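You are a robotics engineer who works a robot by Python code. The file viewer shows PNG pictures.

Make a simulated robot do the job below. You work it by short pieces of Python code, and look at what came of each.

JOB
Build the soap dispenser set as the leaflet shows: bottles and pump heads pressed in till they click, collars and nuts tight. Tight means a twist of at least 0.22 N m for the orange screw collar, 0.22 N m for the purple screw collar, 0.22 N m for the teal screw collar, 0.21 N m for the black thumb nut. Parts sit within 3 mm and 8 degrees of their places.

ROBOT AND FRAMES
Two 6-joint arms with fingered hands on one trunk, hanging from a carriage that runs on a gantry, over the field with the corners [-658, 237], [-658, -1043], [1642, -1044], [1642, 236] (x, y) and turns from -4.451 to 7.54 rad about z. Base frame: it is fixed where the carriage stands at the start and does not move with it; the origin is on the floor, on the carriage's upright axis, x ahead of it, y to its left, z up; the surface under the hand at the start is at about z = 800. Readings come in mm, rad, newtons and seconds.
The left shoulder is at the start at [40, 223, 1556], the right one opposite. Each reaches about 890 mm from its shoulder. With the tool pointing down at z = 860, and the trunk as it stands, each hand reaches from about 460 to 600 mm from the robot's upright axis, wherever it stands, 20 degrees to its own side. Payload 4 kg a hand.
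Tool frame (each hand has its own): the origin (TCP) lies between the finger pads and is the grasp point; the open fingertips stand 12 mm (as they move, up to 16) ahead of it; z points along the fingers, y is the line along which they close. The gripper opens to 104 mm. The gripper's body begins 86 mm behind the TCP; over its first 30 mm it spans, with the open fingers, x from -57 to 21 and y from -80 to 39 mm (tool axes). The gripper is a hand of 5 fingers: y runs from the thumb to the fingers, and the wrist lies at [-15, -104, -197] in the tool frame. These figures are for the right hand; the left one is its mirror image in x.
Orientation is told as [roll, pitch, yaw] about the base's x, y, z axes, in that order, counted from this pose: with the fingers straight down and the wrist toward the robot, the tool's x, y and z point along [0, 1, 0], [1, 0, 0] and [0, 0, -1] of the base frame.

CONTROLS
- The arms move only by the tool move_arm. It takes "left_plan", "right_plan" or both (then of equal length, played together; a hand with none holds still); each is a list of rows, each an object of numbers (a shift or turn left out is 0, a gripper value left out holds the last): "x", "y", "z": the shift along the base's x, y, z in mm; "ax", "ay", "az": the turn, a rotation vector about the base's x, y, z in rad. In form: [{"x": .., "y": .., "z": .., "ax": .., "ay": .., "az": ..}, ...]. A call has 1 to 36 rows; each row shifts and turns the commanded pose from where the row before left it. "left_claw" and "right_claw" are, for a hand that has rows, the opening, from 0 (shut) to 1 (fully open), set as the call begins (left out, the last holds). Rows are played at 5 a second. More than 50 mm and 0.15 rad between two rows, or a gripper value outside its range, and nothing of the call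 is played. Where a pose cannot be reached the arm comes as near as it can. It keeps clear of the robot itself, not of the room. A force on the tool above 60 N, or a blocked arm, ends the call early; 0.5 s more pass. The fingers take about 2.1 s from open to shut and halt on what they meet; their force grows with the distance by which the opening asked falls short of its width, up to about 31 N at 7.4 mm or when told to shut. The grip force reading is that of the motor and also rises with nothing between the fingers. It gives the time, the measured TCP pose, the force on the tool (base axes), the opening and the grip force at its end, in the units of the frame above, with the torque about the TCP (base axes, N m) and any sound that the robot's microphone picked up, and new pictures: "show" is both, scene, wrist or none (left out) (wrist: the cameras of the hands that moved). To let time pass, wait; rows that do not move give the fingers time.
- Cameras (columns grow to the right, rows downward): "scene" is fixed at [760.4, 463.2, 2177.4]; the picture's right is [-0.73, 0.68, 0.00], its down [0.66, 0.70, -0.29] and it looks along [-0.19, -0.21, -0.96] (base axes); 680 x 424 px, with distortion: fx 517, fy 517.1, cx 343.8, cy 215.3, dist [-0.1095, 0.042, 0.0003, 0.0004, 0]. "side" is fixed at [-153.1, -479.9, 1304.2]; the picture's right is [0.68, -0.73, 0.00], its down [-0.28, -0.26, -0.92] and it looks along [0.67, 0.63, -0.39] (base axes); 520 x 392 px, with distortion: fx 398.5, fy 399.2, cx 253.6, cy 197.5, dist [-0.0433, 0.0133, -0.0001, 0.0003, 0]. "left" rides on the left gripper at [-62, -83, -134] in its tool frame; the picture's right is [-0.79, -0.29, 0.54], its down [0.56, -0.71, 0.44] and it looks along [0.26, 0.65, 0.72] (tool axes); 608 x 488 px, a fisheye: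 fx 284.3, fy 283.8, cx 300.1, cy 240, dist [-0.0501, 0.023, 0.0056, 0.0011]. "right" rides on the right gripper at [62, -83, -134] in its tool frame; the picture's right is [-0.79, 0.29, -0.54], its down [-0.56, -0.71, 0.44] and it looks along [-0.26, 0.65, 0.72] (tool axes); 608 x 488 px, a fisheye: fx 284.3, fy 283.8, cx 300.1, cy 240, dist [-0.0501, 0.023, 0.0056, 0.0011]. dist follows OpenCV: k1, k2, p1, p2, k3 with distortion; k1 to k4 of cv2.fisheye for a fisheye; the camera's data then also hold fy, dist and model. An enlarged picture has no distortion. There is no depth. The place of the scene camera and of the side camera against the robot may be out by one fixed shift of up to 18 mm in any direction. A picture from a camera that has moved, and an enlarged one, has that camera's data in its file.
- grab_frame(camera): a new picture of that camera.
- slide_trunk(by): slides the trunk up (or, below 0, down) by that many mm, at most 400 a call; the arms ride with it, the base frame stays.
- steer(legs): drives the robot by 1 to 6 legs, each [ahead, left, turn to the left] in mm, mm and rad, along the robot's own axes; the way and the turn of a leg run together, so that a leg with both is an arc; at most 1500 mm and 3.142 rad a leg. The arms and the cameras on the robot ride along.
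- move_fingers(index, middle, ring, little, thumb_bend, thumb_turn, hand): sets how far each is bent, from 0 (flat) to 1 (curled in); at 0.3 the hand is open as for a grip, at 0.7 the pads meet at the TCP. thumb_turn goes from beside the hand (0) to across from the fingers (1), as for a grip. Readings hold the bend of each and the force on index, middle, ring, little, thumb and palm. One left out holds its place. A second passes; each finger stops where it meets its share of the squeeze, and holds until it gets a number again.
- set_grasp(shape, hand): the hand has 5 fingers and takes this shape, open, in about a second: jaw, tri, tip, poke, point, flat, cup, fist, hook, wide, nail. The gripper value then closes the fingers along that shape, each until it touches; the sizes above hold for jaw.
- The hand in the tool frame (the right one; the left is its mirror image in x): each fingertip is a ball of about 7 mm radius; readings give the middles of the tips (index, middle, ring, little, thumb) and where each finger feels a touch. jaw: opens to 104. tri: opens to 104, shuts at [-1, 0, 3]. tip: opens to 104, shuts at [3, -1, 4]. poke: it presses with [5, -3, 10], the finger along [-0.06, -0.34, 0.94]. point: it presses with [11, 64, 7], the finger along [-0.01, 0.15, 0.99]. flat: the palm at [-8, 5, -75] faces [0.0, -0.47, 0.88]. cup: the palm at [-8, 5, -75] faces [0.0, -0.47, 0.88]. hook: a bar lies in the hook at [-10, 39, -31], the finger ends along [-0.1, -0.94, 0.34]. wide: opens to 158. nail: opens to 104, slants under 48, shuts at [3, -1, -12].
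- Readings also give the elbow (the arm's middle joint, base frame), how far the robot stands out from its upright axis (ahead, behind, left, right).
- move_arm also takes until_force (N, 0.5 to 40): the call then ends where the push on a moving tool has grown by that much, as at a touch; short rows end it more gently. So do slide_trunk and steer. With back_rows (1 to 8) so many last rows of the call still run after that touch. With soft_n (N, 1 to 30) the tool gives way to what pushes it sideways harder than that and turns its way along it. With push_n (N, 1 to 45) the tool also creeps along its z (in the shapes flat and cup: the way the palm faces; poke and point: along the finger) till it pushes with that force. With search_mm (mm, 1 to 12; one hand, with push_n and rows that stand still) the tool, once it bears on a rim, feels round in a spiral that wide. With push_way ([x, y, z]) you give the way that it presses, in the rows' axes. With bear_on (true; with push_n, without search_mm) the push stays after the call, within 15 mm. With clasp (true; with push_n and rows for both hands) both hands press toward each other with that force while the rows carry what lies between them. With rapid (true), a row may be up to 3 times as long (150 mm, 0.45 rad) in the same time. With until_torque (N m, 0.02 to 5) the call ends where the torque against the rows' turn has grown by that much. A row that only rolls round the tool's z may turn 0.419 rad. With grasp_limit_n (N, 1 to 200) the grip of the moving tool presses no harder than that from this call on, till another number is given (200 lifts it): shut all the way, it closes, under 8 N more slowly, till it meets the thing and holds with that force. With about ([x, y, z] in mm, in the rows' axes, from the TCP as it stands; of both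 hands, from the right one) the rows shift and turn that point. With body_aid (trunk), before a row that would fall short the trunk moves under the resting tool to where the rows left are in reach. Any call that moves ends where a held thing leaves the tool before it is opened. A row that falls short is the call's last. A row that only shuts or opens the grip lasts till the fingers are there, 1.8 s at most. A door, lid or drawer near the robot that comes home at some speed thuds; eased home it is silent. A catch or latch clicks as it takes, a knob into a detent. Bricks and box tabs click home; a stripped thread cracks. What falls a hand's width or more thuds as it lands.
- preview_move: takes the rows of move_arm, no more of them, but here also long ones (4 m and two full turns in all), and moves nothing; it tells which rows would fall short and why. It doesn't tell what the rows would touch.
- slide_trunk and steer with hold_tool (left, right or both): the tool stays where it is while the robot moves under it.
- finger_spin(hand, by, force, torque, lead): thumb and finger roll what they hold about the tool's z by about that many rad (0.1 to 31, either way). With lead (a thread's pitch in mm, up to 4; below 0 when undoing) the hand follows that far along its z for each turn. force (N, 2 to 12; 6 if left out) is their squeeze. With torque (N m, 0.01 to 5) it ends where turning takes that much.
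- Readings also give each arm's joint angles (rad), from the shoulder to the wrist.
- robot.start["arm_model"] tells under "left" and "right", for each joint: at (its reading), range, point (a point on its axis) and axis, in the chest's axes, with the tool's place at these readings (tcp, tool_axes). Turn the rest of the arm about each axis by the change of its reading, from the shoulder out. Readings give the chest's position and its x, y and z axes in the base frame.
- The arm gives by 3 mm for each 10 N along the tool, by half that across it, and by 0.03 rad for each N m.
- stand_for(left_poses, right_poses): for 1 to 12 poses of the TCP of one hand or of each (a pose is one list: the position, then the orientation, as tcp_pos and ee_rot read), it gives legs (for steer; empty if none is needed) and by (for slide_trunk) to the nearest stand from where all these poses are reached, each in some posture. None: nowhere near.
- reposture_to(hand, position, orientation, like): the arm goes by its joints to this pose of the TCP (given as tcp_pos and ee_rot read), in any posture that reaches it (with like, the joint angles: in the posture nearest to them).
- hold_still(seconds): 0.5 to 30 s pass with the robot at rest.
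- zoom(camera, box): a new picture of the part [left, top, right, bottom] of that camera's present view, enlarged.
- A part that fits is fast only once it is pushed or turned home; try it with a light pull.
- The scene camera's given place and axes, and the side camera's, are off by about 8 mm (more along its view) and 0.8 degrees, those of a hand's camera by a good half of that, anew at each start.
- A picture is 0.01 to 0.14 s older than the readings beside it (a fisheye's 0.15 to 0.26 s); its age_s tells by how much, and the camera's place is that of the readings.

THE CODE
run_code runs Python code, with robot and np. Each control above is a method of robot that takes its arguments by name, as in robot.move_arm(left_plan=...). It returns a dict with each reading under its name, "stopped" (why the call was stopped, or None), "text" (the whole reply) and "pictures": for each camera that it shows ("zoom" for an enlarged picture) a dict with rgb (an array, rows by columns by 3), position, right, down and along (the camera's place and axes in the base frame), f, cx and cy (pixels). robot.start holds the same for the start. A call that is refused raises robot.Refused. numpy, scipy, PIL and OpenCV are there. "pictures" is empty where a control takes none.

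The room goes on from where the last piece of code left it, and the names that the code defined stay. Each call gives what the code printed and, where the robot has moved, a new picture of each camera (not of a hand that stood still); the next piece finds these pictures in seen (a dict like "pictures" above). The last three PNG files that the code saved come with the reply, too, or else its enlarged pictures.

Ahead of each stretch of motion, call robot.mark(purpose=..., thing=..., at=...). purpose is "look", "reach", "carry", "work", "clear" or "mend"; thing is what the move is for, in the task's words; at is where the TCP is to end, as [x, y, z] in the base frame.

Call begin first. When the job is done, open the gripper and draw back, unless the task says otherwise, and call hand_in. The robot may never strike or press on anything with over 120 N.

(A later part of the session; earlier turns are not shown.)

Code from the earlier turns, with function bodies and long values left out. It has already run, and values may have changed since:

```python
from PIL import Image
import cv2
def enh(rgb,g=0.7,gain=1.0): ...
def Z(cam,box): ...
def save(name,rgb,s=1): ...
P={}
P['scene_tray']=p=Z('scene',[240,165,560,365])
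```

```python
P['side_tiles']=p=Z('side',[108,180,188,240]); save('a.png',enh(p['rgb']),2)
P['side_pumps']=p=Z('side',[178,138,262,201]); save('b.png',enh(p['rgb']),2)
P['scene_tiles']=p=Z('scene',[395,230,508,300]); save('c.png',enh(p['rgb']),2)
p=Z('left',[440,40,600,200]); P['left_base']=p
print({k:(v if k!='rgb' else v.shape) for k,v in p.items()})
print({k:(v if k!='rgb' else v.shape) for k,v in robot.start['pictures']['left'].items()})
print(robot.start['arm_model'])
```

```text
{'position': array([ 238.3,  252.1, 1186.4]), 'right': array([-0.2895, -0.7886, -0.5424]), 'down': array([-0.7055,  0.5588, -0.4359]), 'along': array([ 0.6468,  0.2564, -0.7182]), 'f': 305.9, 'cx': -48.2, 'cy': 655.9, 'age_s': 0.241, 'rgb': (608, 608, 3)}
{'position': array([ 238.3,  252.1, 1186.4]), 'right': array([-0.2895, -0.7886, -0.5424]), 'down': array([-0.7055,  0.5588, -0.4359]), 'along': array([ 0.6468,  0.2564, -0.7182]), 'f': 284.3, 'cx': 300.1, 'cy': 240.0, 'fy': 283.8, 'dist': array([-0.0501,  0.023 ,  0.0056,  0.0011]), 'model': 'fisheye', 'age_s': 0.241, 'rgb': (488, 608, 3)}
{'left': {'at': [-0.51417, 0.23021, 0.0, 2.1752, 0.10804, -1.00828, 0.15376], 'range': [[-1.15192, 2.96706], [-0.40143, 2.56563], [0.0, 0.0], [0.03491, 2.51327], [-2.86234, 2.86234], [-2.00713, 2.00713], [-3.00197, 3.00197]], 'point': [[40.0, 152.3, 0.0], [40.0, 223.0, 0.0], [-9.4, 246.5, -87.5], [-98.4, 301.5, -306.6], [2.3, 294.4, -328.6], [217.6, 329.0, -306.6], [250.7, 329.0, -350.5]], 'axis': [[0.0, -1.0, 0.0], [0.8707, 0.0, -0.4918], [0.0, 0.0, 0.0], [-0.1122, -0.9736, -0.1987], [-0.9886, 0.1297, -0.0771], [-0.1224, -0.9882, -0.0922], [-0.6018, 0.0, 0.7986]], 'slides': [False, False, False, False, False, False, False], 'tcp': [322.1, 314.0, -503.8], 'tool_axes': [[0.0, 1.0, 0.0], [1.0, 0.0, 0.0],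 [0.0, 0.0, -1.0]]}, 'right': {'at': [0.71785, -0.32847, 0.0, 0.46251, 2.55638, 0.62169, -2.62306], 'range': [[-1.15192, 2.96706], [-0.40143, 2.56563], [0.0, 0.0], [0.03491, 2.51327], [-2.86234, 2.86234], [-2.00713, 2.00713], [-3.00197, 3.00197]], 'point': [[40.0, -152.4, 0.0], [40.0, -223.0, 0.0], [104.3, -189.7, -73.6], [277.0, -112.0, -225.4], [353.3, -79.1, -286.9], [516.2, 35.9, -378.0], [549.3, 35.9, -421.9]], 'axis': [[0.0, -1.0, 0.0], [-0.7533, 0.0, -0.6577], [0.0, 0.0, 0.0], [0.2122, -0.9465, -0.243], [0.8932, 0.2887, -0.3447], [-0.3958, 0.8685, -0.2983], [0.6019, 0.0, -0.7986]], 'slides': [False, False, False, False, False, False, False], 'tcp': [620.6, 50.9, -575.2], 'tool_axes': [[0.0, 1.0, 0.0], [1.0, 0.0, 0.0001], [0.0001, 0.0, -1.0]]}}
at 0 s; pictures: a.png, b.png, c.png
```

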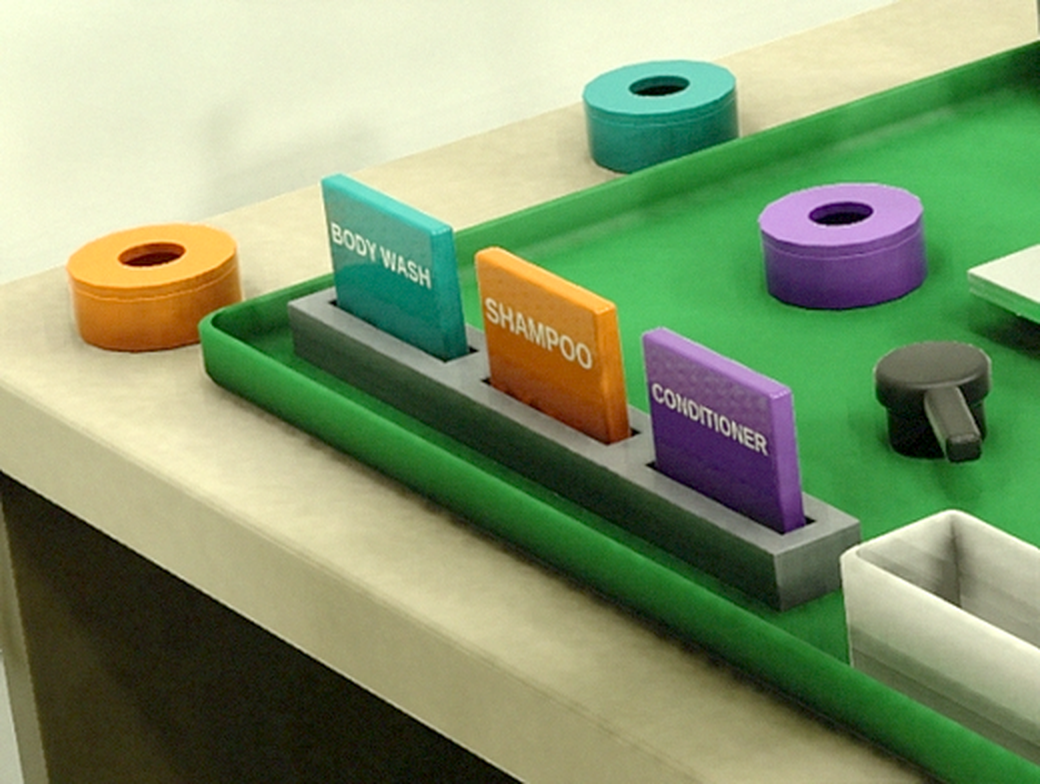

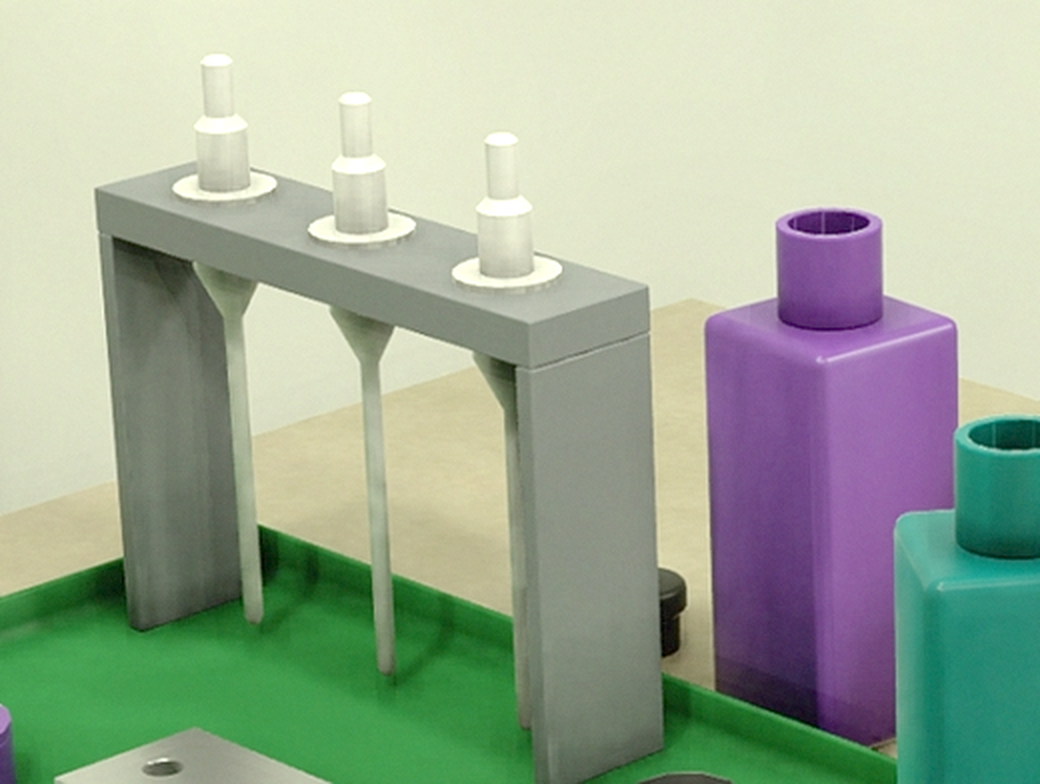

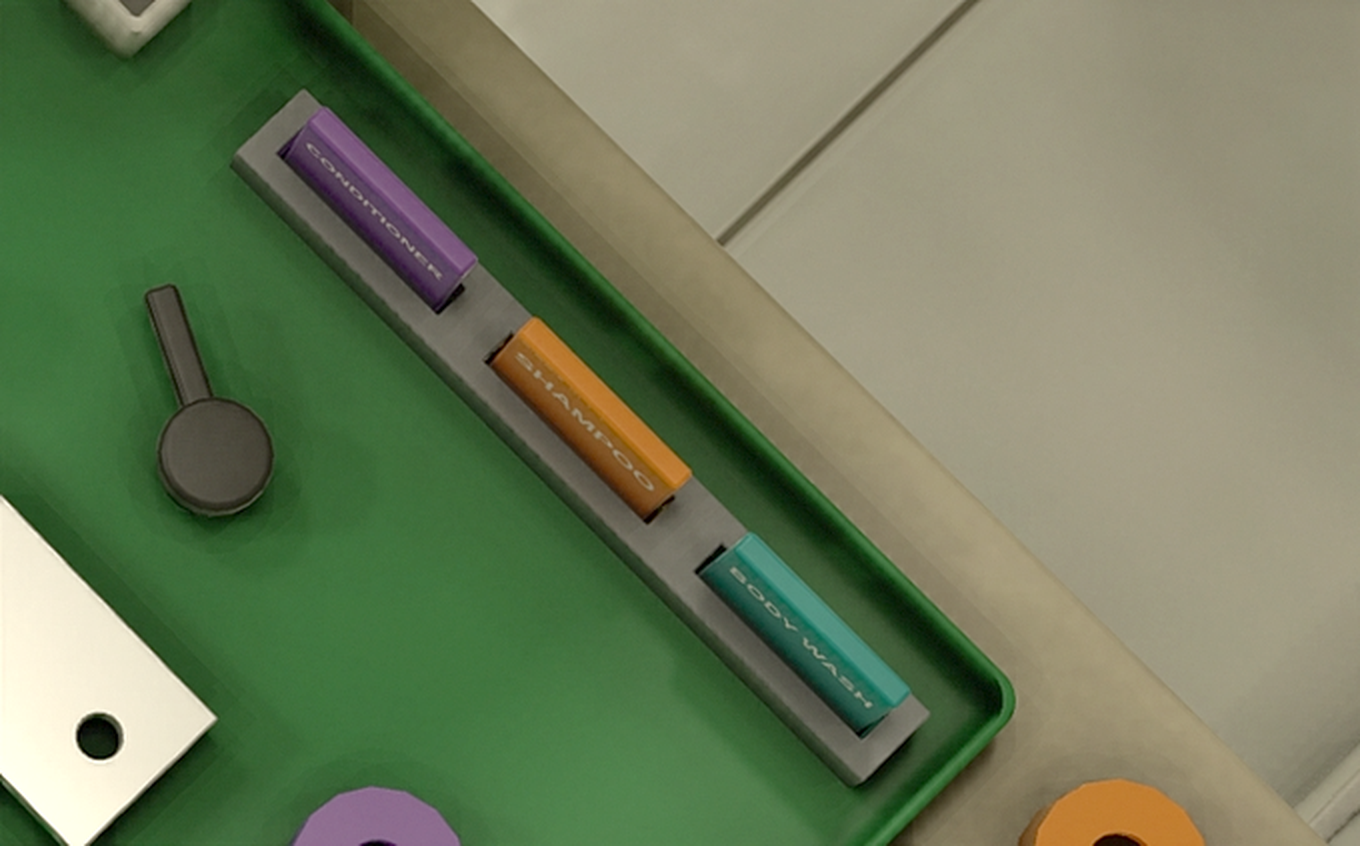

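```python
from scipy.spatial.transform import Rotation as Rot
from scipy.optimize import least_squares
from scipy.ndimage import map_coordinates, gaussian_filter
from PIL import ImageDraw
np.set_printoptions(precision=2,suppress=True,linewidth=160)
A=np.array
CORR={c:np.zeros(6) for c in ['scene','side','left','right']}
def campose(p,corr=None):
    c=CORR[p['cam']] if corr is None else corr
    R=A([p['right'],p['down'],p['along']],float).T
    U,_,Vt=np.linalg.svd(R); R=U@Vt
    C=A(p['position'],float)+R@c[:3]
    R=R@Rot.from_rotvec(c[3:]).as_matrix()
    if 'dpose' in p and corr is None:
        d=p['dpose']; C=C+d[:3]; R=Rot.from_rotvec(d[3:]).as_matrix()@R
    return C,R
def cam2pix(p,Xc):
    Xc=np.atleast_2d(Xc)
    if 'Rv' in p: Xc=Xc@p['Rv']
    m=p.get('model')
    if m=='fisheye':
        r=np.hypot(Xc[:,0],Xc[:,1]); th=np.arctan2(r,Xc[:,2]); k=p['dist']
        td=th*(1+k[0]*th**2+k[1]*th**4+k[2]*th**6+k[3]*th**8)
        x=Xc[:,0]/np.maximum(r,1e-9)*td; y=Xc[:,1]/np.maximum(r,1e-9)*td
    else:
        x=Xc[:,0]/Xc[:,2]; y=Xc[:,1]/Xc[:,2]
        if m=='radial':
            k1,k2,p1,p2,k3=p['dist']; r2=x*x+y*y; s=1+k1*r2+k2*r2**2+k3*r2**3
            x,y=x*s+2*p1*x*y+p2*(r2+2*x*x), y*s+p1*(r2+2*y*y)+2*p2*x*y
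    return np.c_[p['f']*x+p['cx'],p.get('fy',p['f'])*y+p['cy']]
def proj(p,X,corr=None):
    C,R=campose(p,corr); X=A(X,float)
    o=cam2pix(p,(np.atleast_2d(X)-C)@R)
    return o[0] if X.ndim==1 else o
def pix2cam(p,uv):
    uv=np.atleast_2d(A(uv,float)); m=p.get('model')
    K=A([[p['f'],0,p['cx']],[0,p.get('fy',p['f']),p['cy']],[0,0,1]])
    if m=='fisheye': xy=cv2.fisheye.undistortPoints(uv[None],K,A(p['dist'],float))[0]
    elif m=='radial': xy=cv2.undistortPoints(uv[:,None],K,A(p['dist'],float))[:,0]
    else: xy=(uv-K[:2,2])/p['f']
    d=np.c_[xy,np.ones(len(xy))]; d/=np.linalg.norm(d,axis=1)[:,None]
    if 'Rv' in p: d=d@p['Rv'].T
    return d
def ray(p,uv,corr=None):
    C,R=campose(p,corr); d=pix2cam(p,uv)@R.T
    return C,d
def onz(p,uv,z):
    C,d=ray(p,uv); o=C+d*((z-C[2])/d[:,2])[:,None]
    return o[0] if A(uv).ndim==1 else o
def tri(obs):
    M=np.zeros((3,3)); b=np.zeros(3); rs=[]
    for p,uv in obs:
        C,d=ray(p,uv); d=d[0]; Q=np.eye(3)-np.outer(d,d); M+=Q; b+=Q@C; rs.append((Q,C))
    X=np.linalg.solve(M,b)
    return X,[round(float(np.linalg.norm(Q@(X-C))),2) for Q,C in rs]
def grab(cam):
    p=robot.grab_frame(camera=cam)['pictures'][cam]; p['cam']=cam; return p
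RAW={}
def refresh(cams=('scene','side','left','right')):
    for c in cams: RAW[c]=grab(c)
def view(cam,X,half,n=900,up=None,aspect=1.0):
    """virtual pinhole view aimed at X, +-half mm, from an enlarged picture"""
    raw=RAW[cam]; C,R=campose(raw); X=A(X,float); d=X-C; D=np.linalg.norm(d); d/=D
    if up is None:
        up=A([0,0,1.]) if abs(d[2])<0.9 else A([1.,0,0])
    r=np.cross(d,A(up,float)); r/=np.linalg.norm(r); dn=np.cross(d,r)
    Rw=A([r,dn,d]).T; Rv=R.T@Rw
    W=int(n*aspect); f=n/2/(half/D)
    v=dict(cam=cam,position=raw['position'],right=raw['right'],down=raw['down'],along=raw['along'],f=f,cx=(W-1)/2,cy=(n-1)/2,Rv=Rv)
    t=np.linspace(0,1,9); e=np.r_[np.c_[t*W,0*t],np.c_[t*W,0*t+n],np.c_[0*t,t*n],np.c_[0*t+W,t*n]]
    q=cam2pix(raw,pix2cam(v,e)); H0,W0=raw['rgb'].shape[:2]
    lo=np.maximum(q.min(0)-1,0); hi=np.minimum(q.max(0)+1,[W0,H0])
    z=Z(cam,[lo[0],lo[1],hi[0],hi[1]]); z['cam']=cam
    uu,vv=np.meshgrid(np.arange(W),np.arange(n))
    m=cam2pix(z,pix2cam(v,np.c_[uu.ravel(),vv.ravel()])).astype(np.float32)
    v['rgb']=cv2.remap(z['rgb'],m[:,0].reshape(n,W),m[:,1].reshape(n,W),cv2.INTER_CUBIC)
    for k in ('position','right','down','along'): v[k]=z[k]
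    v['mmpp']=D/f; v['src_mmpp']=D/z['f']
    return v
def draw(p,polys=(),pts=(),grid=0,g=0.7,col=(255,0,0)):
    im=enh(p['rgb'],g).copy(); H,W=im.shape[:2]
    if grid:
        ov=im.copy()
        for x in range(0,W,grid): cv2.line(ov,(x,0),(x,H),(0,255,255),1)
        for y in range(0,H,grid): cv2.line(ov,(0,y),(W,y),(0,255,255),1)
        im=cv2.addWeighted(ov,0.25,im,0.75,0)
        for x in range(0,W,grid): cv2.putText(im,str(x),(x+2,12),0,0.4,(255,255,0),1)
        for y in range(grid,H,grid): cv2.putText(im,str(y),(2,y-2),0,0.4,(255,255,0),1)
    for L in polys:
        q=proj(p,A(L,float))
        cv2.polylines(im,[np.clip(np.round(q*16),-1e7,1e7).astype(np.int32)],False,col,1,cv2.LINE_AA,4)
    for X in pts:
        q=proj(p,A(X,float)); cv2.drawMarker(im,(int(round(q[0])),int(round(q[1]))),col,cv2.MARKER_CROSS,12,1)
    return im
def sheet(name,ims,cols=2):
    h=max(i.shape[0] for i in ims); w=max(i.shape[1] for i in ims); rows=(len(ims)+cols-1)//cols
    S=np.zeros((rows*h,cols*w,3),np.uint8)
    for k,i in enumerate(ims): S[k//cols*h:k//cols*h+i.shape[0],k%cols*w:k%cols*w+i.shape[1]]=i
    Image.fromarray(S).save(name)
refresh()
sc,sd,lf,rt=RAW['scene'],RAW['side'],RAW['left'],RAW['right']
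rough={'orange':[(sd,(329,184)),(lf,(410,62)),(rt,(299,293))],
'teal':[(sd,(260,174)),(sc,(324.5,239.5)),(lf,(346,124)),(rt,(65,217))],
'purple':[(sd,(245,156)),(sc,(338,310.5)),(lf,(259,156)),(rt,(49,76))],
'postL':[(sd,(313.5,207)),(lf,(490,69)),(rt,(313,482))],
'postR':[(sd,(423,247)),(sc,(229,89))],
'plateh1':[(sd,(250.5,225)),(sc,(337.5,223.3)),(lf,(411,185)),(rt,(70,356))],
'plateh2':[(sd,(191.5,200)),(sc,(401,290)),(lf,(289,270))],
'colO':[(sd,(120,199.5)),(sc,(485,301)),(lf,(237,381))]}
for k,o in rough.items(): print(k,*tri(o))
```

```text
orange [657.93  26.75 939.06] [10.92, 3.0, 8.39]
teal [591.32 202.98 946.92] [8.85, 7.24, 1.49, 1.37]
purple [684.45 351.29 942.42] [11.1, 7.46, 2.12, 3.79]
postL [515.41 -29.52 944.7 ] [5.35, 0.97, 4.63]
postR [ 495.88 -279.05  951.69] [3.99, 3.99]
plateh1 [518.84 171.39 832.33] [9.8, 6.09, 1.88, 2.28]
plateh2 [521.34 417.78 830.57] [8.71, 6.02, 3.19]
colO [381.1  589.59 826.49] [6.97, 7.0, 2.73]
at 0 s; pictures: none, as the robot has not moved
```

```python
V={}
LM={'orange':[657,27,939],'teal':[591,203,945],'purple':[684,351,942],'postL':[515,-29,940],'postR':[496,-279,945],
'ph1':[519,171,830],'ph2':[521,418,830],'colO':[381,590,824],'nutA':[386,-130,815],'nutB':[610,300,820]}
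def multi(items,name,half=30,n=400,cols=4,tag='0'):
    ims=[]
    for cam,k in items:
        X=LM[k]
        v=view(cam,X,half,n); V[(tag,cam,k)]=v
        im=draw(v,grid=50); cv2.putText(im,cam+' '+k,(5,n-8),0,0.6,(255,0,0),2); ims.append(im)
    sheet(name,ims,cols)
multi([('side','teal'),('scene','teal'),('left','teal'),('right','teal'),('side','purple'),('scene','purple'),('left','purple'),('right','purple'),('side','ph1'),('scene','ph1'),('left','ph1'),('right','ph1')],'a.png',half=35)
multi([('side','orange'),('scene','orange'),('left','orange'),('right','orange'),('side','postL'),('scene','postL'),('left','postL'),('right','postL'),('side','postR'),('scene','postR'),('side','ph2'),('scene','ph2')],'b.png',half=35)
```

```text
at 0 s; pictures: a.png, b.png
```

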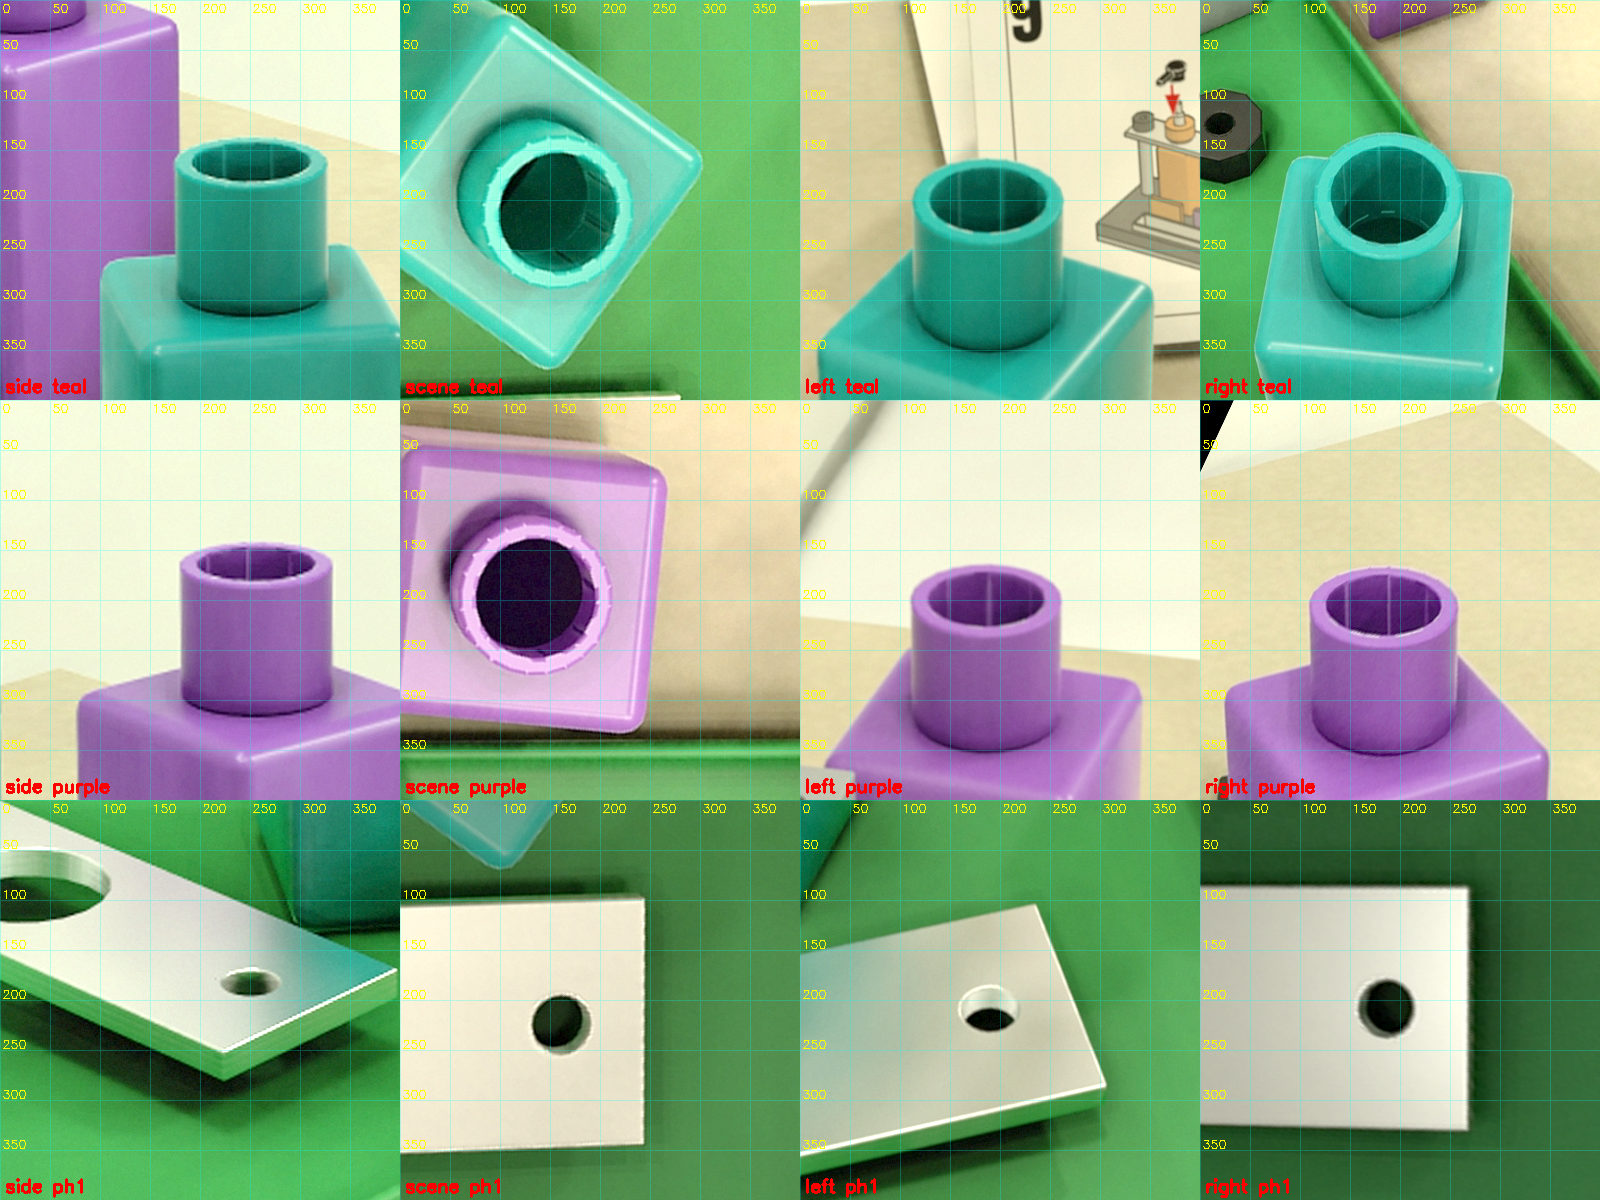

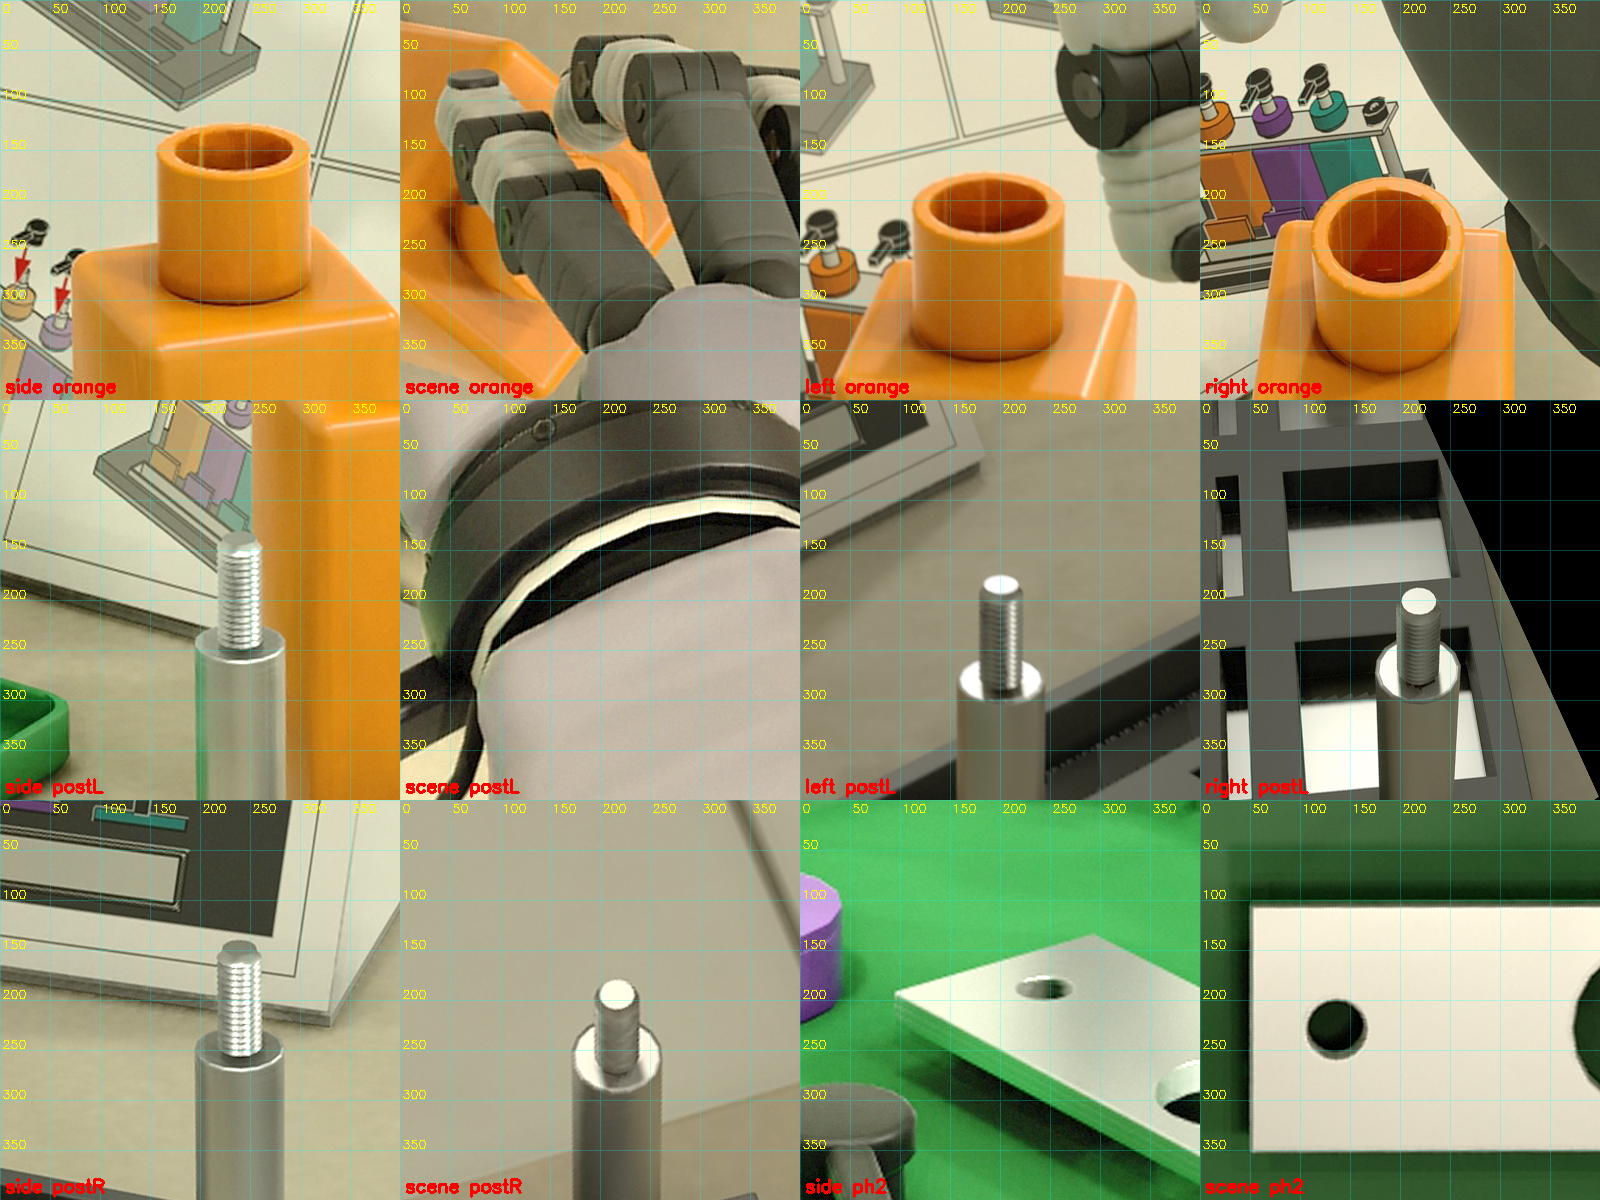

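```python
OBS=[]  # (pic, uv, name, sigma_mm)
def ob(key,uv,name=None,s=0.4):
    OBS.append((V[key],A(uv,float),name or key[2],s))
for cam,k,uv,nm in [('side','teal',(251,160),None),('scene','teal',(157,211),None),('left','teal',(188,200),None),('right','teal',(189,193),None),
 ('side','purple',(256,163),None),('scene','purple',(139,199),None),('left','purple',(186,198),None),('right','purple',(184,205),None),
 ('side','ph1',(250,183),None),('scene','ph1',(161,224),None),('left','ph1',(189,208),None),('right','ph1',(186,208),None),
 ('side','ph1',(396,168),'pc1a'),('scene','ph1',(243,98),'pc1a'),('left','ph1',(236,105),'pc1a'),('right','ph1',(268,87),'pc1a'),
 ('side','ph1',(223,251),'pc1b'),('scene','ph1',(244,343),'pc1b'),('left','ph1',(305,285),'pc1b'),('right','ph1',(269,330),'pc1b'),
 ('side','orange',(233,147),None),('left','orange',(189,205),None),('right','orange',(188,232),None),
 ('side','postL',(239,138),None),('left','postL',(201,184),None),('right','postL',(219,201),None),
 ('side','postL',(240,243),'shL'),('left','postL',(201,280),'shL'),('right','postL',(218,270),'shL'),
 ('side','postR',(240,146),None),('scene','postR',(217,195),None),('side','postR',(240,254),'shR'),('scene','postR',(217,257),'shR'),
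 ('side','ph2',(244,189),None),('scene','ph2',(137,230),None),('side','ph2',(293,134),'pc2a'),('scene','ph2',(52,107),'pc2a'),('side','ph2',(96,192),'pc2b'),('scene','ph2',(52,350),'pc2b')]:
    ob(('0',cam,k),uv,nm)
FIX={}  # name -> (xyz, sigma)
PT={}
CAMS=['scene','side','left','right']
def bundle(verbose=True):
    names=sorted({o[2] for o in OBS})
    names=[n for n in names if sum(o[2]==n for o in OBS)>=2 or n in FIX]
    X0=[]
    for n in names:
        X0.append(FIX[n][0] if n in FIX else tri([(o[0],o[1]) for o in OBS if o[2]==n])[0])
    idx={n:i for i,n in enumerate(names)}
    ob_=[o for o in OBS if o[2] in idx]
    pre=[]
    for p,uv,n,s in ob_:
        C,R=campose(p,np.zeros(6)); pre.append((C,R,pix2cam(p,uv)[0],CAMS.index(p['cam']),idx[n],s))
    Cs=A([q[0] for q in pre]);Rs=A([q[1] for q in pre]);ds=A([q[2] for q in pre]);ci=A([q[3] for q in pre]);pi=A([q[4] for q in pre]);ss=A([q[5] for q in pre])
    Rn={c:campose(RAW[c],np.zeros(6))[1] for c in ('scene','side')}
    def geo(x):
        c=x[:24].reshape(4,6); X=x[27:].reshape(-1,3)
        Rc=Rot.from_rotvec(c[:,3:]/1000).as_matrix()
        C=Cs+np.einsum('nij,nj->ni',Rs,c[ci,:3]); d=np.einsum('nij,njk,nk->ni',Rs,Rc[ci],ds)
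        w=X[pi]-C; return w-d*np.sum(w*d,1)[:,None]
    def f(x):
        c=x[:24].reshape(4,6); sh=x[24:27]; X=x[27:].reshape(-1,3)
        r=[(geo(x)/ss[:,None]).ravel()]
        for i,cn in enumerate(('scene','side')): r+= [(c[i,:3]-Rn[cn].T@sh)/A([5,5,8.]),c[i,3:]/9]
        for i in (2,3): r+=[c[i,:3]/3.0,c[i,3:]/5]
        r.append(sh/8)
        for n,(Xf,s) in FIX.items():
            if n in idx: r.append((X[idx[n]]-Xf)/s)
        return np.concatenate(r)
    x0=np.r_[np.concatenate([np.r_[CORR[c][:3],CORR[c][3:]*1000] for c in CAMS]),0,0,0,np.ravel(X0)]
    s=least_squares(f,x0,loss='soft_l1',f_scale=2.0)
    x=s.x
    for i,c in enumerate(CAMS): CORR[c]=np.r_[x[6*i:6*i+3],x[6*i+3:6*i+6]/1000]
    e=np.linalg.norm(geo(x),axis=1)
    cov=np.linalg.inv(s.jac.T@s.jac); sg=np.sqrt(np.diag(cov))
    for i,c in enumerate(CAMS): print(c,x[6*i:6*i+6],'+-',sg[6*i:6*i+6])
    for n in names:
        i=idx[n]; PT[n]=x[27+3*i:30+3*i]
        if verbose: print(n,PT[n],'+-',sg[27+3*i:30+3*i],[(o[0]['cam'][:2],round(float(e[k]),1)) for k,o in enumerate(ob_) if o[2]==n], (PT[n]-FIX[n][0]) if n in FIX else '')
    print('rms',np.sqrt(np.mean(e**2)))
bundle()
R0=A([[0,1,0],[1,0,0],[0,0,-1.]]).T
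def Rtool(rpy): return Rot.from_euler('xyz',rpy).as_matrix()@R0
S=dict(robot.start)
def tips(h,s=None):
    s=s or S
    return A(s[h+'_tcp_pos'])+A(s[h+'_fingertips'])@Rtool(s[h+'_ee_rot']).T
print(tips('left'),tips('right'))
for k,(cam,uv,z) in {'nutA':('side',(298,291),815),'headA':('side',(277.5,265),820),'nutB':('scene',(353.5,281.5),820),'bc1':('side',(296,252),825),'bc2':('side',(329,235),825),'bc3':('side',(445,283),825),'bc4':('side',(416.5,311),825)}.items():
    LM[k]=onz(RAW[cam],uv,z); print(k,LM[k])
multi([('side','nutA'),('left','nutA'),('side','headA'),('left','headA'),('side','nutB'),('scene','nutB'),('left','nutB'),('right','nutB'),('side','colO'),('scene','colO'),('left','colO'),('left','ph2')],'a.png',half=35)
multi([('side','bc1'),('left','bc1'),('right','bc1'),('scene','bc1'),('side','bc2'),('left','bc2'),('right','bc2'),('left','bc3'),('side','bc3'),('scene','bc3'),('right','bc3'),('side','bc4')],'b.png',half=35)
```

```text
scene [-4.1  -1.78 10.24 -2.73 -1.94  0.76] +- [5.06 5.32 7.09 3.87 3.63 4.49]
side [  2.51   6.74   2.03  -2.02 -11.36   5.22] +- [4.1  4.01 5.39 3.49 3.67 3.68]
left [-0.72  2.54 -0.94 -1.44  1.69 -1.3 ] +- [2.27 2.53 2.26 3.77 3.51 3.05]
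right [ 1.95 -1.12  1.09  0.33  3.45  0.63] +- [2.41 2.28 2.31 3.35 3.9  2.99]
orange [656.46  29.84 937.14] +- [2.78 2.63 2.79] [('si', 0.1), ('le', 0.2), ('ri', 0.1)] 
pc1a [541.49 158.37 822.7 ] +- [2.57 2.52 3.07] [('si', 0.1), ('sc', 0.1), ('le', 0.2), ('ri', 0.1)] 
pc1b [498.06 158.37 822.69] +- [2.5  2.49 3.05] [('si', 0.1), ('sc', 0.1), ('le', 0.2), ('ri', 0.2)] 
pc2a [542.36 438.39 822.37] +- [2.79 3.   3.27] [('si', 0.0), ('sc', 0.0)] 
pc2b [499.16 438.58 822.17] +- [2.72 3.   3.26] [('si', 0.0), ('sc', 0.0)] 
ph1 [519.87 173.23 822.82] +- [2.54 2.5  3.06] [('si', 0.2), ('sc', 0.1), ('le', 0.3), ('ri', 0.2)] 
ph2 [520.44 423.64 822.24] +- [2.73 2.95 3.25] [('si', 0.0), ('sc', 0.0)] 
postL [514.02 -29.11 941.69] +- [2.44 2.68 2.67] [('si', 0.0), ('le', 0.1), ('ri', 0.1)] 
postR [ 498.45 -279.49  942.52] +- [3.17 3.5  3.12] [('si', 0.1), ('sc', 0.1)] 
purple [688.34 356.68 937.08] +- [2.92 2.72 2.82] [('si', 0.1), ('sc', 0.2), ('le', 0.1), ('ri', 0.1)] 
shL [514.02 -29.15 921.47] +- [2.45 2.69 2.73] [('si', 0.0), ('le', 0.1), ('ri', 0.1)] 
shR [ 498.17 -279.77  921.28] +- [3.15 3.51 3.17] [('si', 0.2), ('sc', 0.2)] 
teal [594.02 206.15 940.92] +- [2.58 2.43 2.65] [('si', 0.2), ('sc', 0.2), ('le', 0.3), ('ri', 0.2)] 
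rms 0.1394606417011819
[[ 380.    301.9  1050.77]
 [ 380.6   323.   1049.95]
 [ 380.7   343.9  1052.73]
 [ 376.88  368.12 1070.9 ]
 [ 262.2   313.1  1050.44]] [[ 678.4    60.3   978.15]
 [ 679.     40.4   977.67]
 [ 678.9    18.7   981.89]
 [ 673.78   -5.28 1001.21]
 [ 559.4    50.    980.14]]
nutA [385.2  -88.99 815.  ]
headA [424.38  -1.81 820.  ]
nutB [596.13 314.9  820.  ]
bc1 [489.01  -2.59 825.  ]
bc2 [609.35 -12.5  825.  ]
bc3 [ 595.15 -300.63  825.  ]
bc4 [ 471.37 -293.78  825.  ]
at 0 s; pictures: a.png, b.png
```

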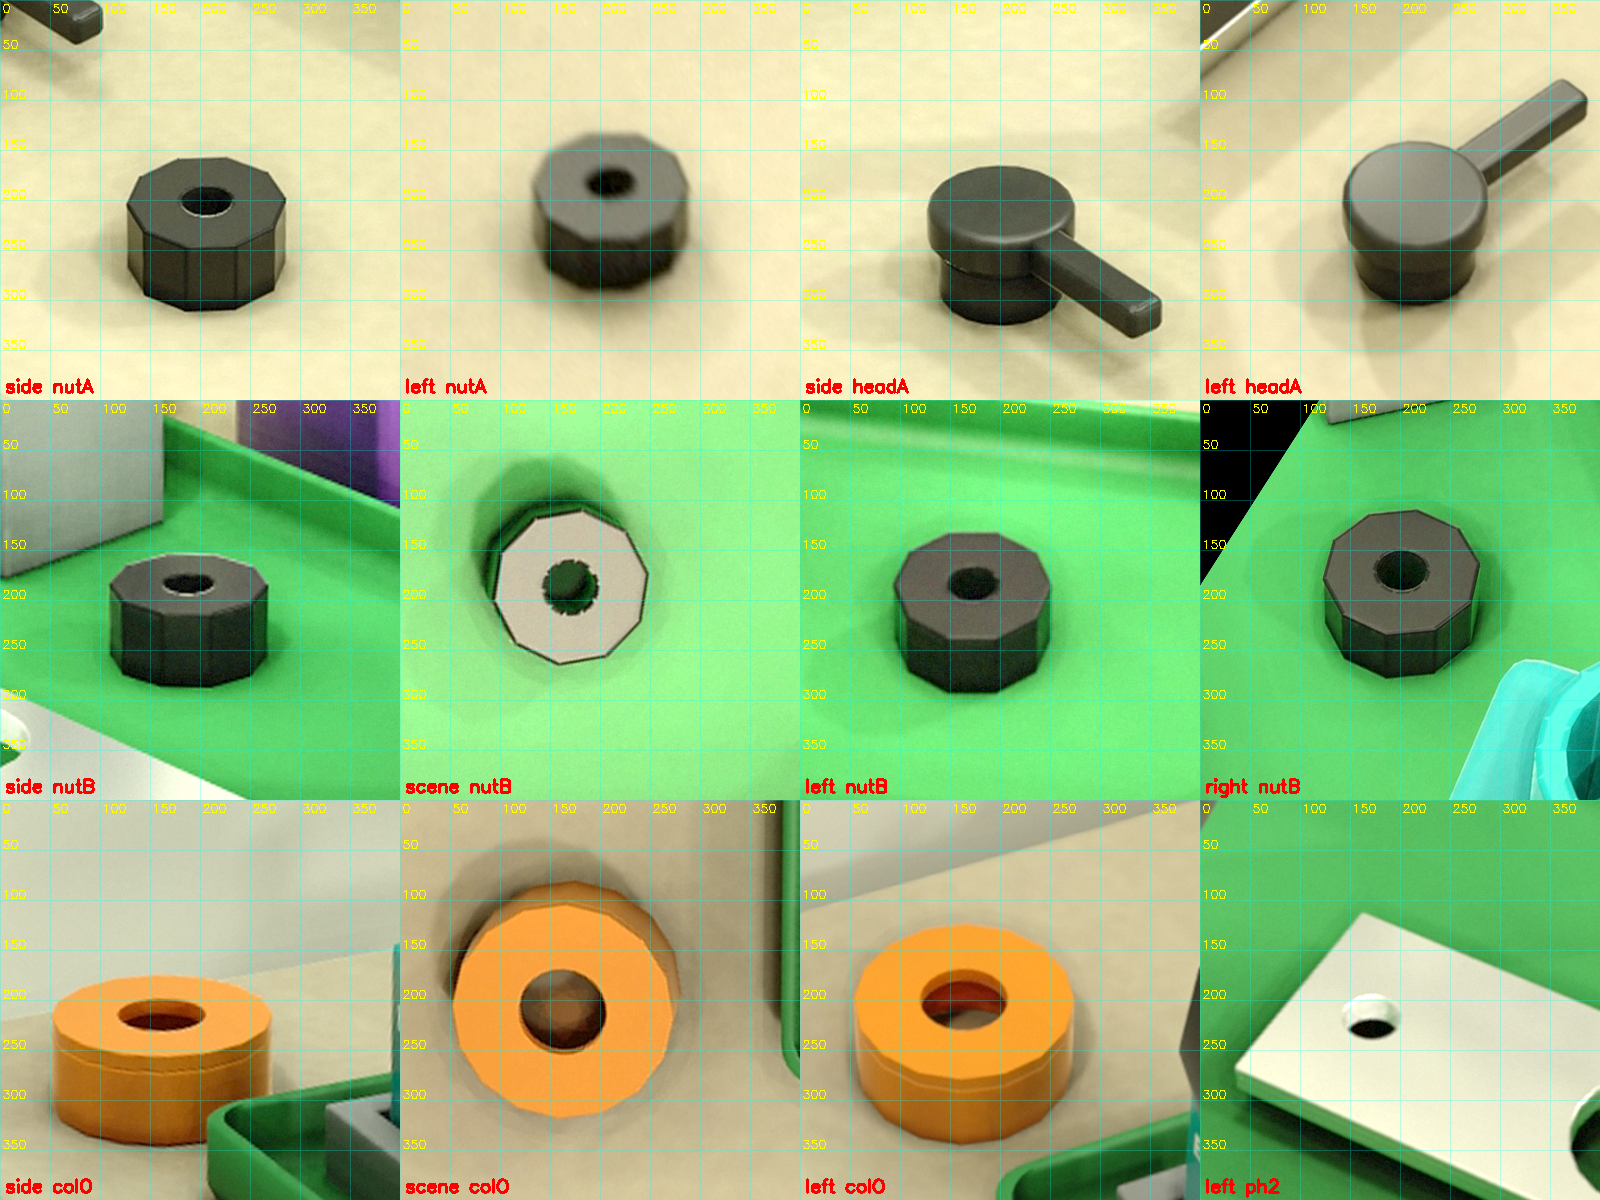

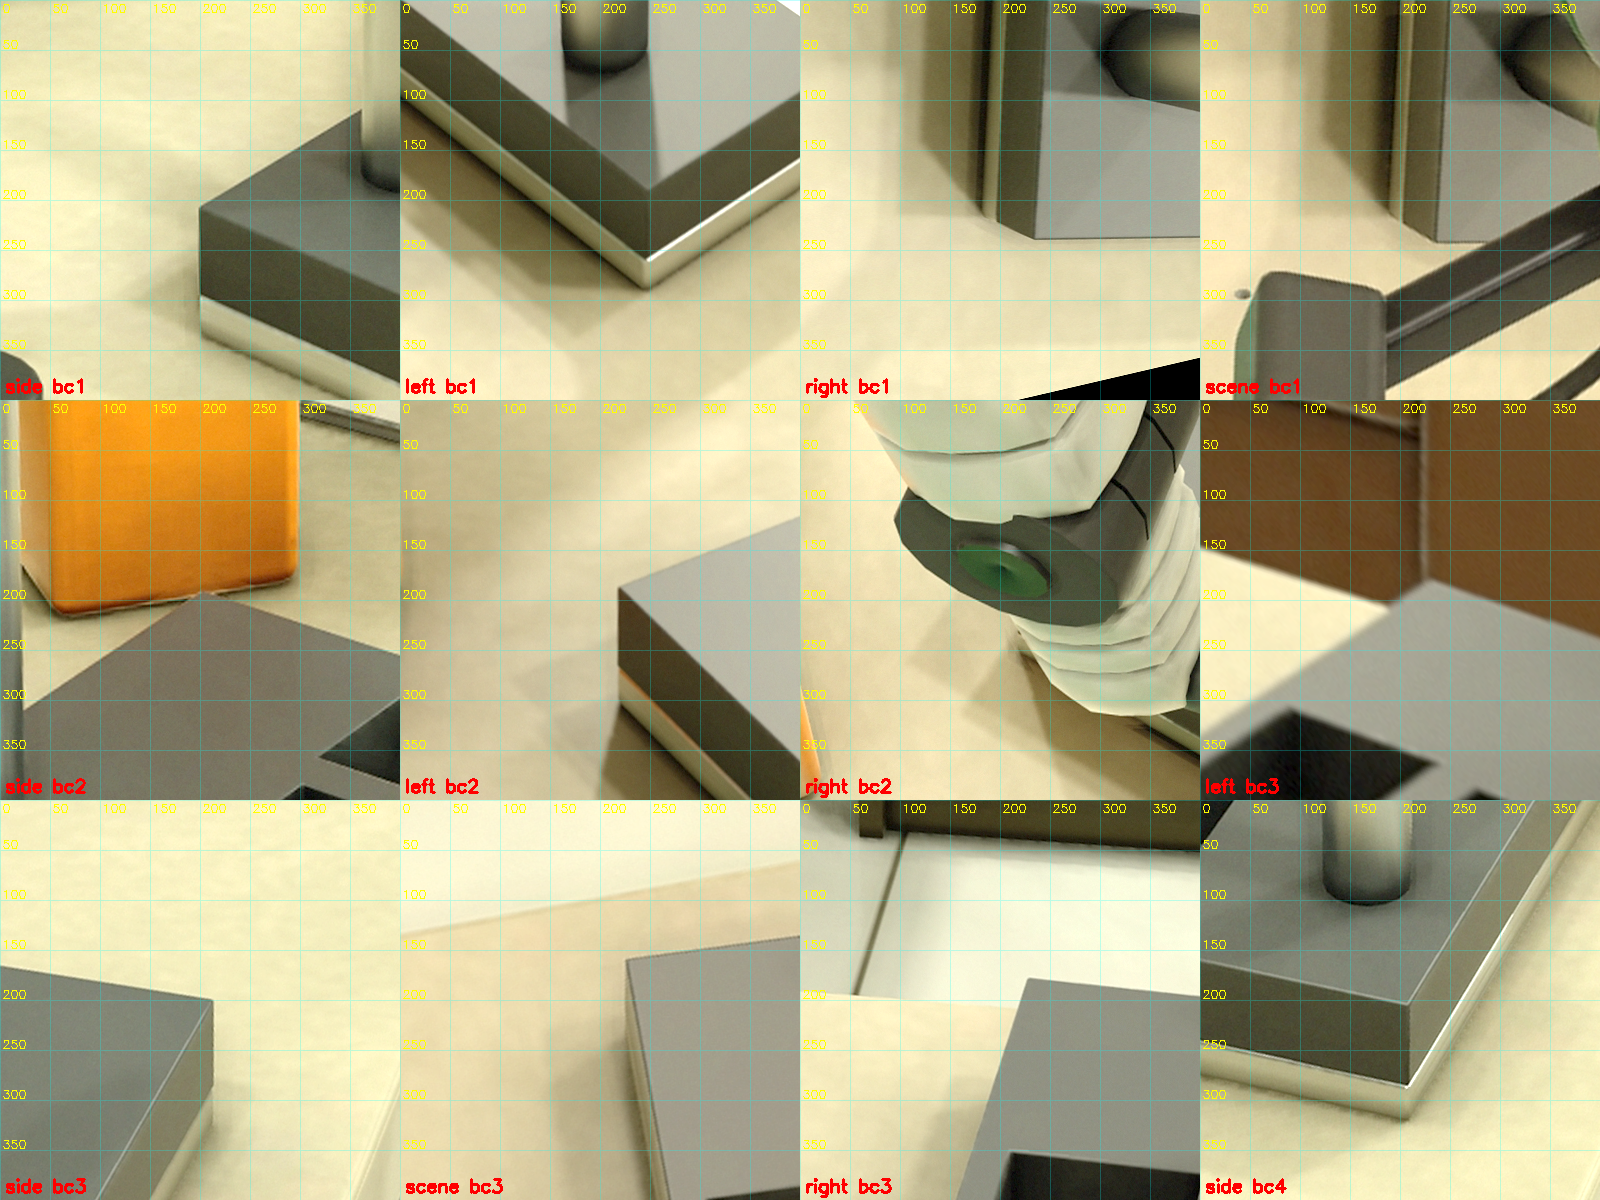

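```python
for cam,k,uv,nm in [('side','nutA',(206,201),None),('left','nutA',(211,183),None),('side','headA',(201,204),None),('left','headA',(215,195),None),
 ('side','nutB',(188,183),None),('scene','nutB',(171,187),None),('left','nutB',(173,185),None),('right','nutB',(201,172),None),
 ('side','colO',(162,215),None),('scene','colO',(163,211),None),('left','colO',(164,200),None),('left','ph2',(172,216),None),('left','ph2',(163,112),'pc2a'),('left','ph2',(36,267),'pc2b'),
 ('side','bc1',(200,208),None),('left','bc1',(248,190),None),('right','bc1',(235,239),None),('scene','bc1',(236,242),None),
 ('side','bc2',(202,191),None),('left','bc2',(218,189),None),('left','bc3',(230,179),None),('side','bc3',(213,200),None),('scene','bc3',(226,160),None),('right','bc3',(228,178),None),('side','bc4',(208,205),None)]:
    ob(('0',cam,k),uv,nm)
bundle()
for h in ('left','right'):
    T=tips(h)
    for i,n in enumerate(['i','m','r','l','t']): LM[h[0]+n]=T[i]
ims=[]
for cam,k in [('side','lt'),('side','li'),('side','ll'),('scene','li'),('side','rt'),('side','ri'),('side','rl'),('scene','ll'),('left','rt'),('left','ri'),('right','rt'),('right','ri')]:
    v=view(cam,LM[k],20,400); V[('0',cam,k)]=v
    im=draw(v,grid=50); 
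    cv2.circle(im,(200,200),70,(255,0,0),1)
    cv2.putText(im,cam+' '+k,(5,392),0,0.6,(255,0,0),2); ims.append(im)
sheet('a.png',ims,4)
```

```text
scene [-6.6  -1.88 11.37 -2.92 -0.44 -1.73] +- [4.28 4.82 6.65 3.55 3.19 3.17]
side [  3.81   7.33   2.08  -1.6  -12.3    5.28] +- [3.53 3.63 5.25 3.17 3.21 3.07]
left [-0.66  2.64 -1.03 -1.27  1.79 -1.31] +- [2.2  2.46 2.24 3.37 3.1  2.72]
right [ 1.82 -1.25  0.98  0.69  5.17  0.2 ] +- [2.36 2.24 2.3  3.06 3.47 2.78]
bc1 [482.42  -8.18 828.14] +- [2.49 2.67 2.98] [('si', 0.1), ('le', 0.1), ('ri', 0.1), ('sc', 0.1)] 
bc2 [606.84 -14.83 828.12] +- [2.75 2.77 3.08] [('si', 0.2), ('le', 0.2)] 
bc3 [ 590.79 -304.49  828.31] +- [2.91 3.71 3.31] [('le', 0.4), ('si', 0.3), ('sc', 0.1), ('ri', 0.1)] 
colO [376.84 596.31 819.55] +- [2.77 3.48 3.3 ] [('si', 0.1), ('sc', 0.1), ('le', 0.1)] 
headA [422.58  -4.11 820.54] +- [2.47 2.66 2.98] [('si', 0.2), ('le', 0.2)] 
nutA [384.03 -92.04 816.61] +- [2.53 2.88 3.04] [('si', 0.2), ('le', 0.2)] 
nutB [598.31 319.91 820.64] +- [2.74 2.68 3.1 ] [('si', 0.2), ('sc', 0.2), ('le', 0.1), ('ri', 0.1)] 
orange [656.79  29.57 936.97] +- [2.76 2.61 2.75] [('si', 0.1), ('le', 0.2), ('ri', 0.3)] 
pc1a [541.79 158.24 822.39] +- [2.56 2.51 3.  ] [('si', 0.1), ('sc', 0.2), ('le', 0.3), ('ri', 0.1)] 
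pc1b [498.34 158.2  822.38] +- [2.49 2.48 2.98] [('si', 0.1), ('sc', 0.1), ('le', 0.2), ('ri', 0.2)] 
pc2a [542.26 438.07 822.57] +- [2.72 2.93 3.15] [('si', 0.1), ('sc', 0.2), ('le', 0.2)] 
pc2b [498.97 438.22 822.24] +- [2.65 2.91 3.13] [('si', 0.1), ('sc', 0.0), ('le', 0.1)] 
ph1 [520.15 173.08 822.52] +- [2.52 2.49 2.99] [('si', 0.2), ('sc', 0.0), ('le', 0.2), ('ri', 0.1)] 
ph2 [520.47 423.37 822.58] +- [2.67 2.88 3.12] [('si', 0.3), ('sc', 0.1), ('le', 0.4)] 
postL [514.15 -29.51 941.5 ] +- [2.44 2.62 2.63] [('si', 0.1), ('le', 0.0), ('ri', 0.1)] 
postR [ 499.89 -279.5   941.62] +- [2.71 3.47 2.9 ] [('si', 0.1), ('sc', 0.1)] 
purple [688.45 356.58 937.01] +- [2.9  2.71 2.77] [('si', 0.1), ('sc', 0.1), ('le', 0.2), ('ri', 0.0)] 
shL [514.16 -29.54 921.27] +- [2.45 2.64 2.69] [('si', 0.1), ('le', 0.0), ('ri', 0.1)] 
shR [ 499.58 -279.78  920.36] +- [2.72 3.48 2.95] [('si', 0.1), ('sc', 0.1)] 
teal [594.33 206.06 940.72] +- [2.56 2.42 2.62] [('si', 0.2), ('sc', 0.1), ('le', 0.3), ('ri', 0.1)] 
rms 0.1649263876009092
at 0 s; pictures: a.png
```

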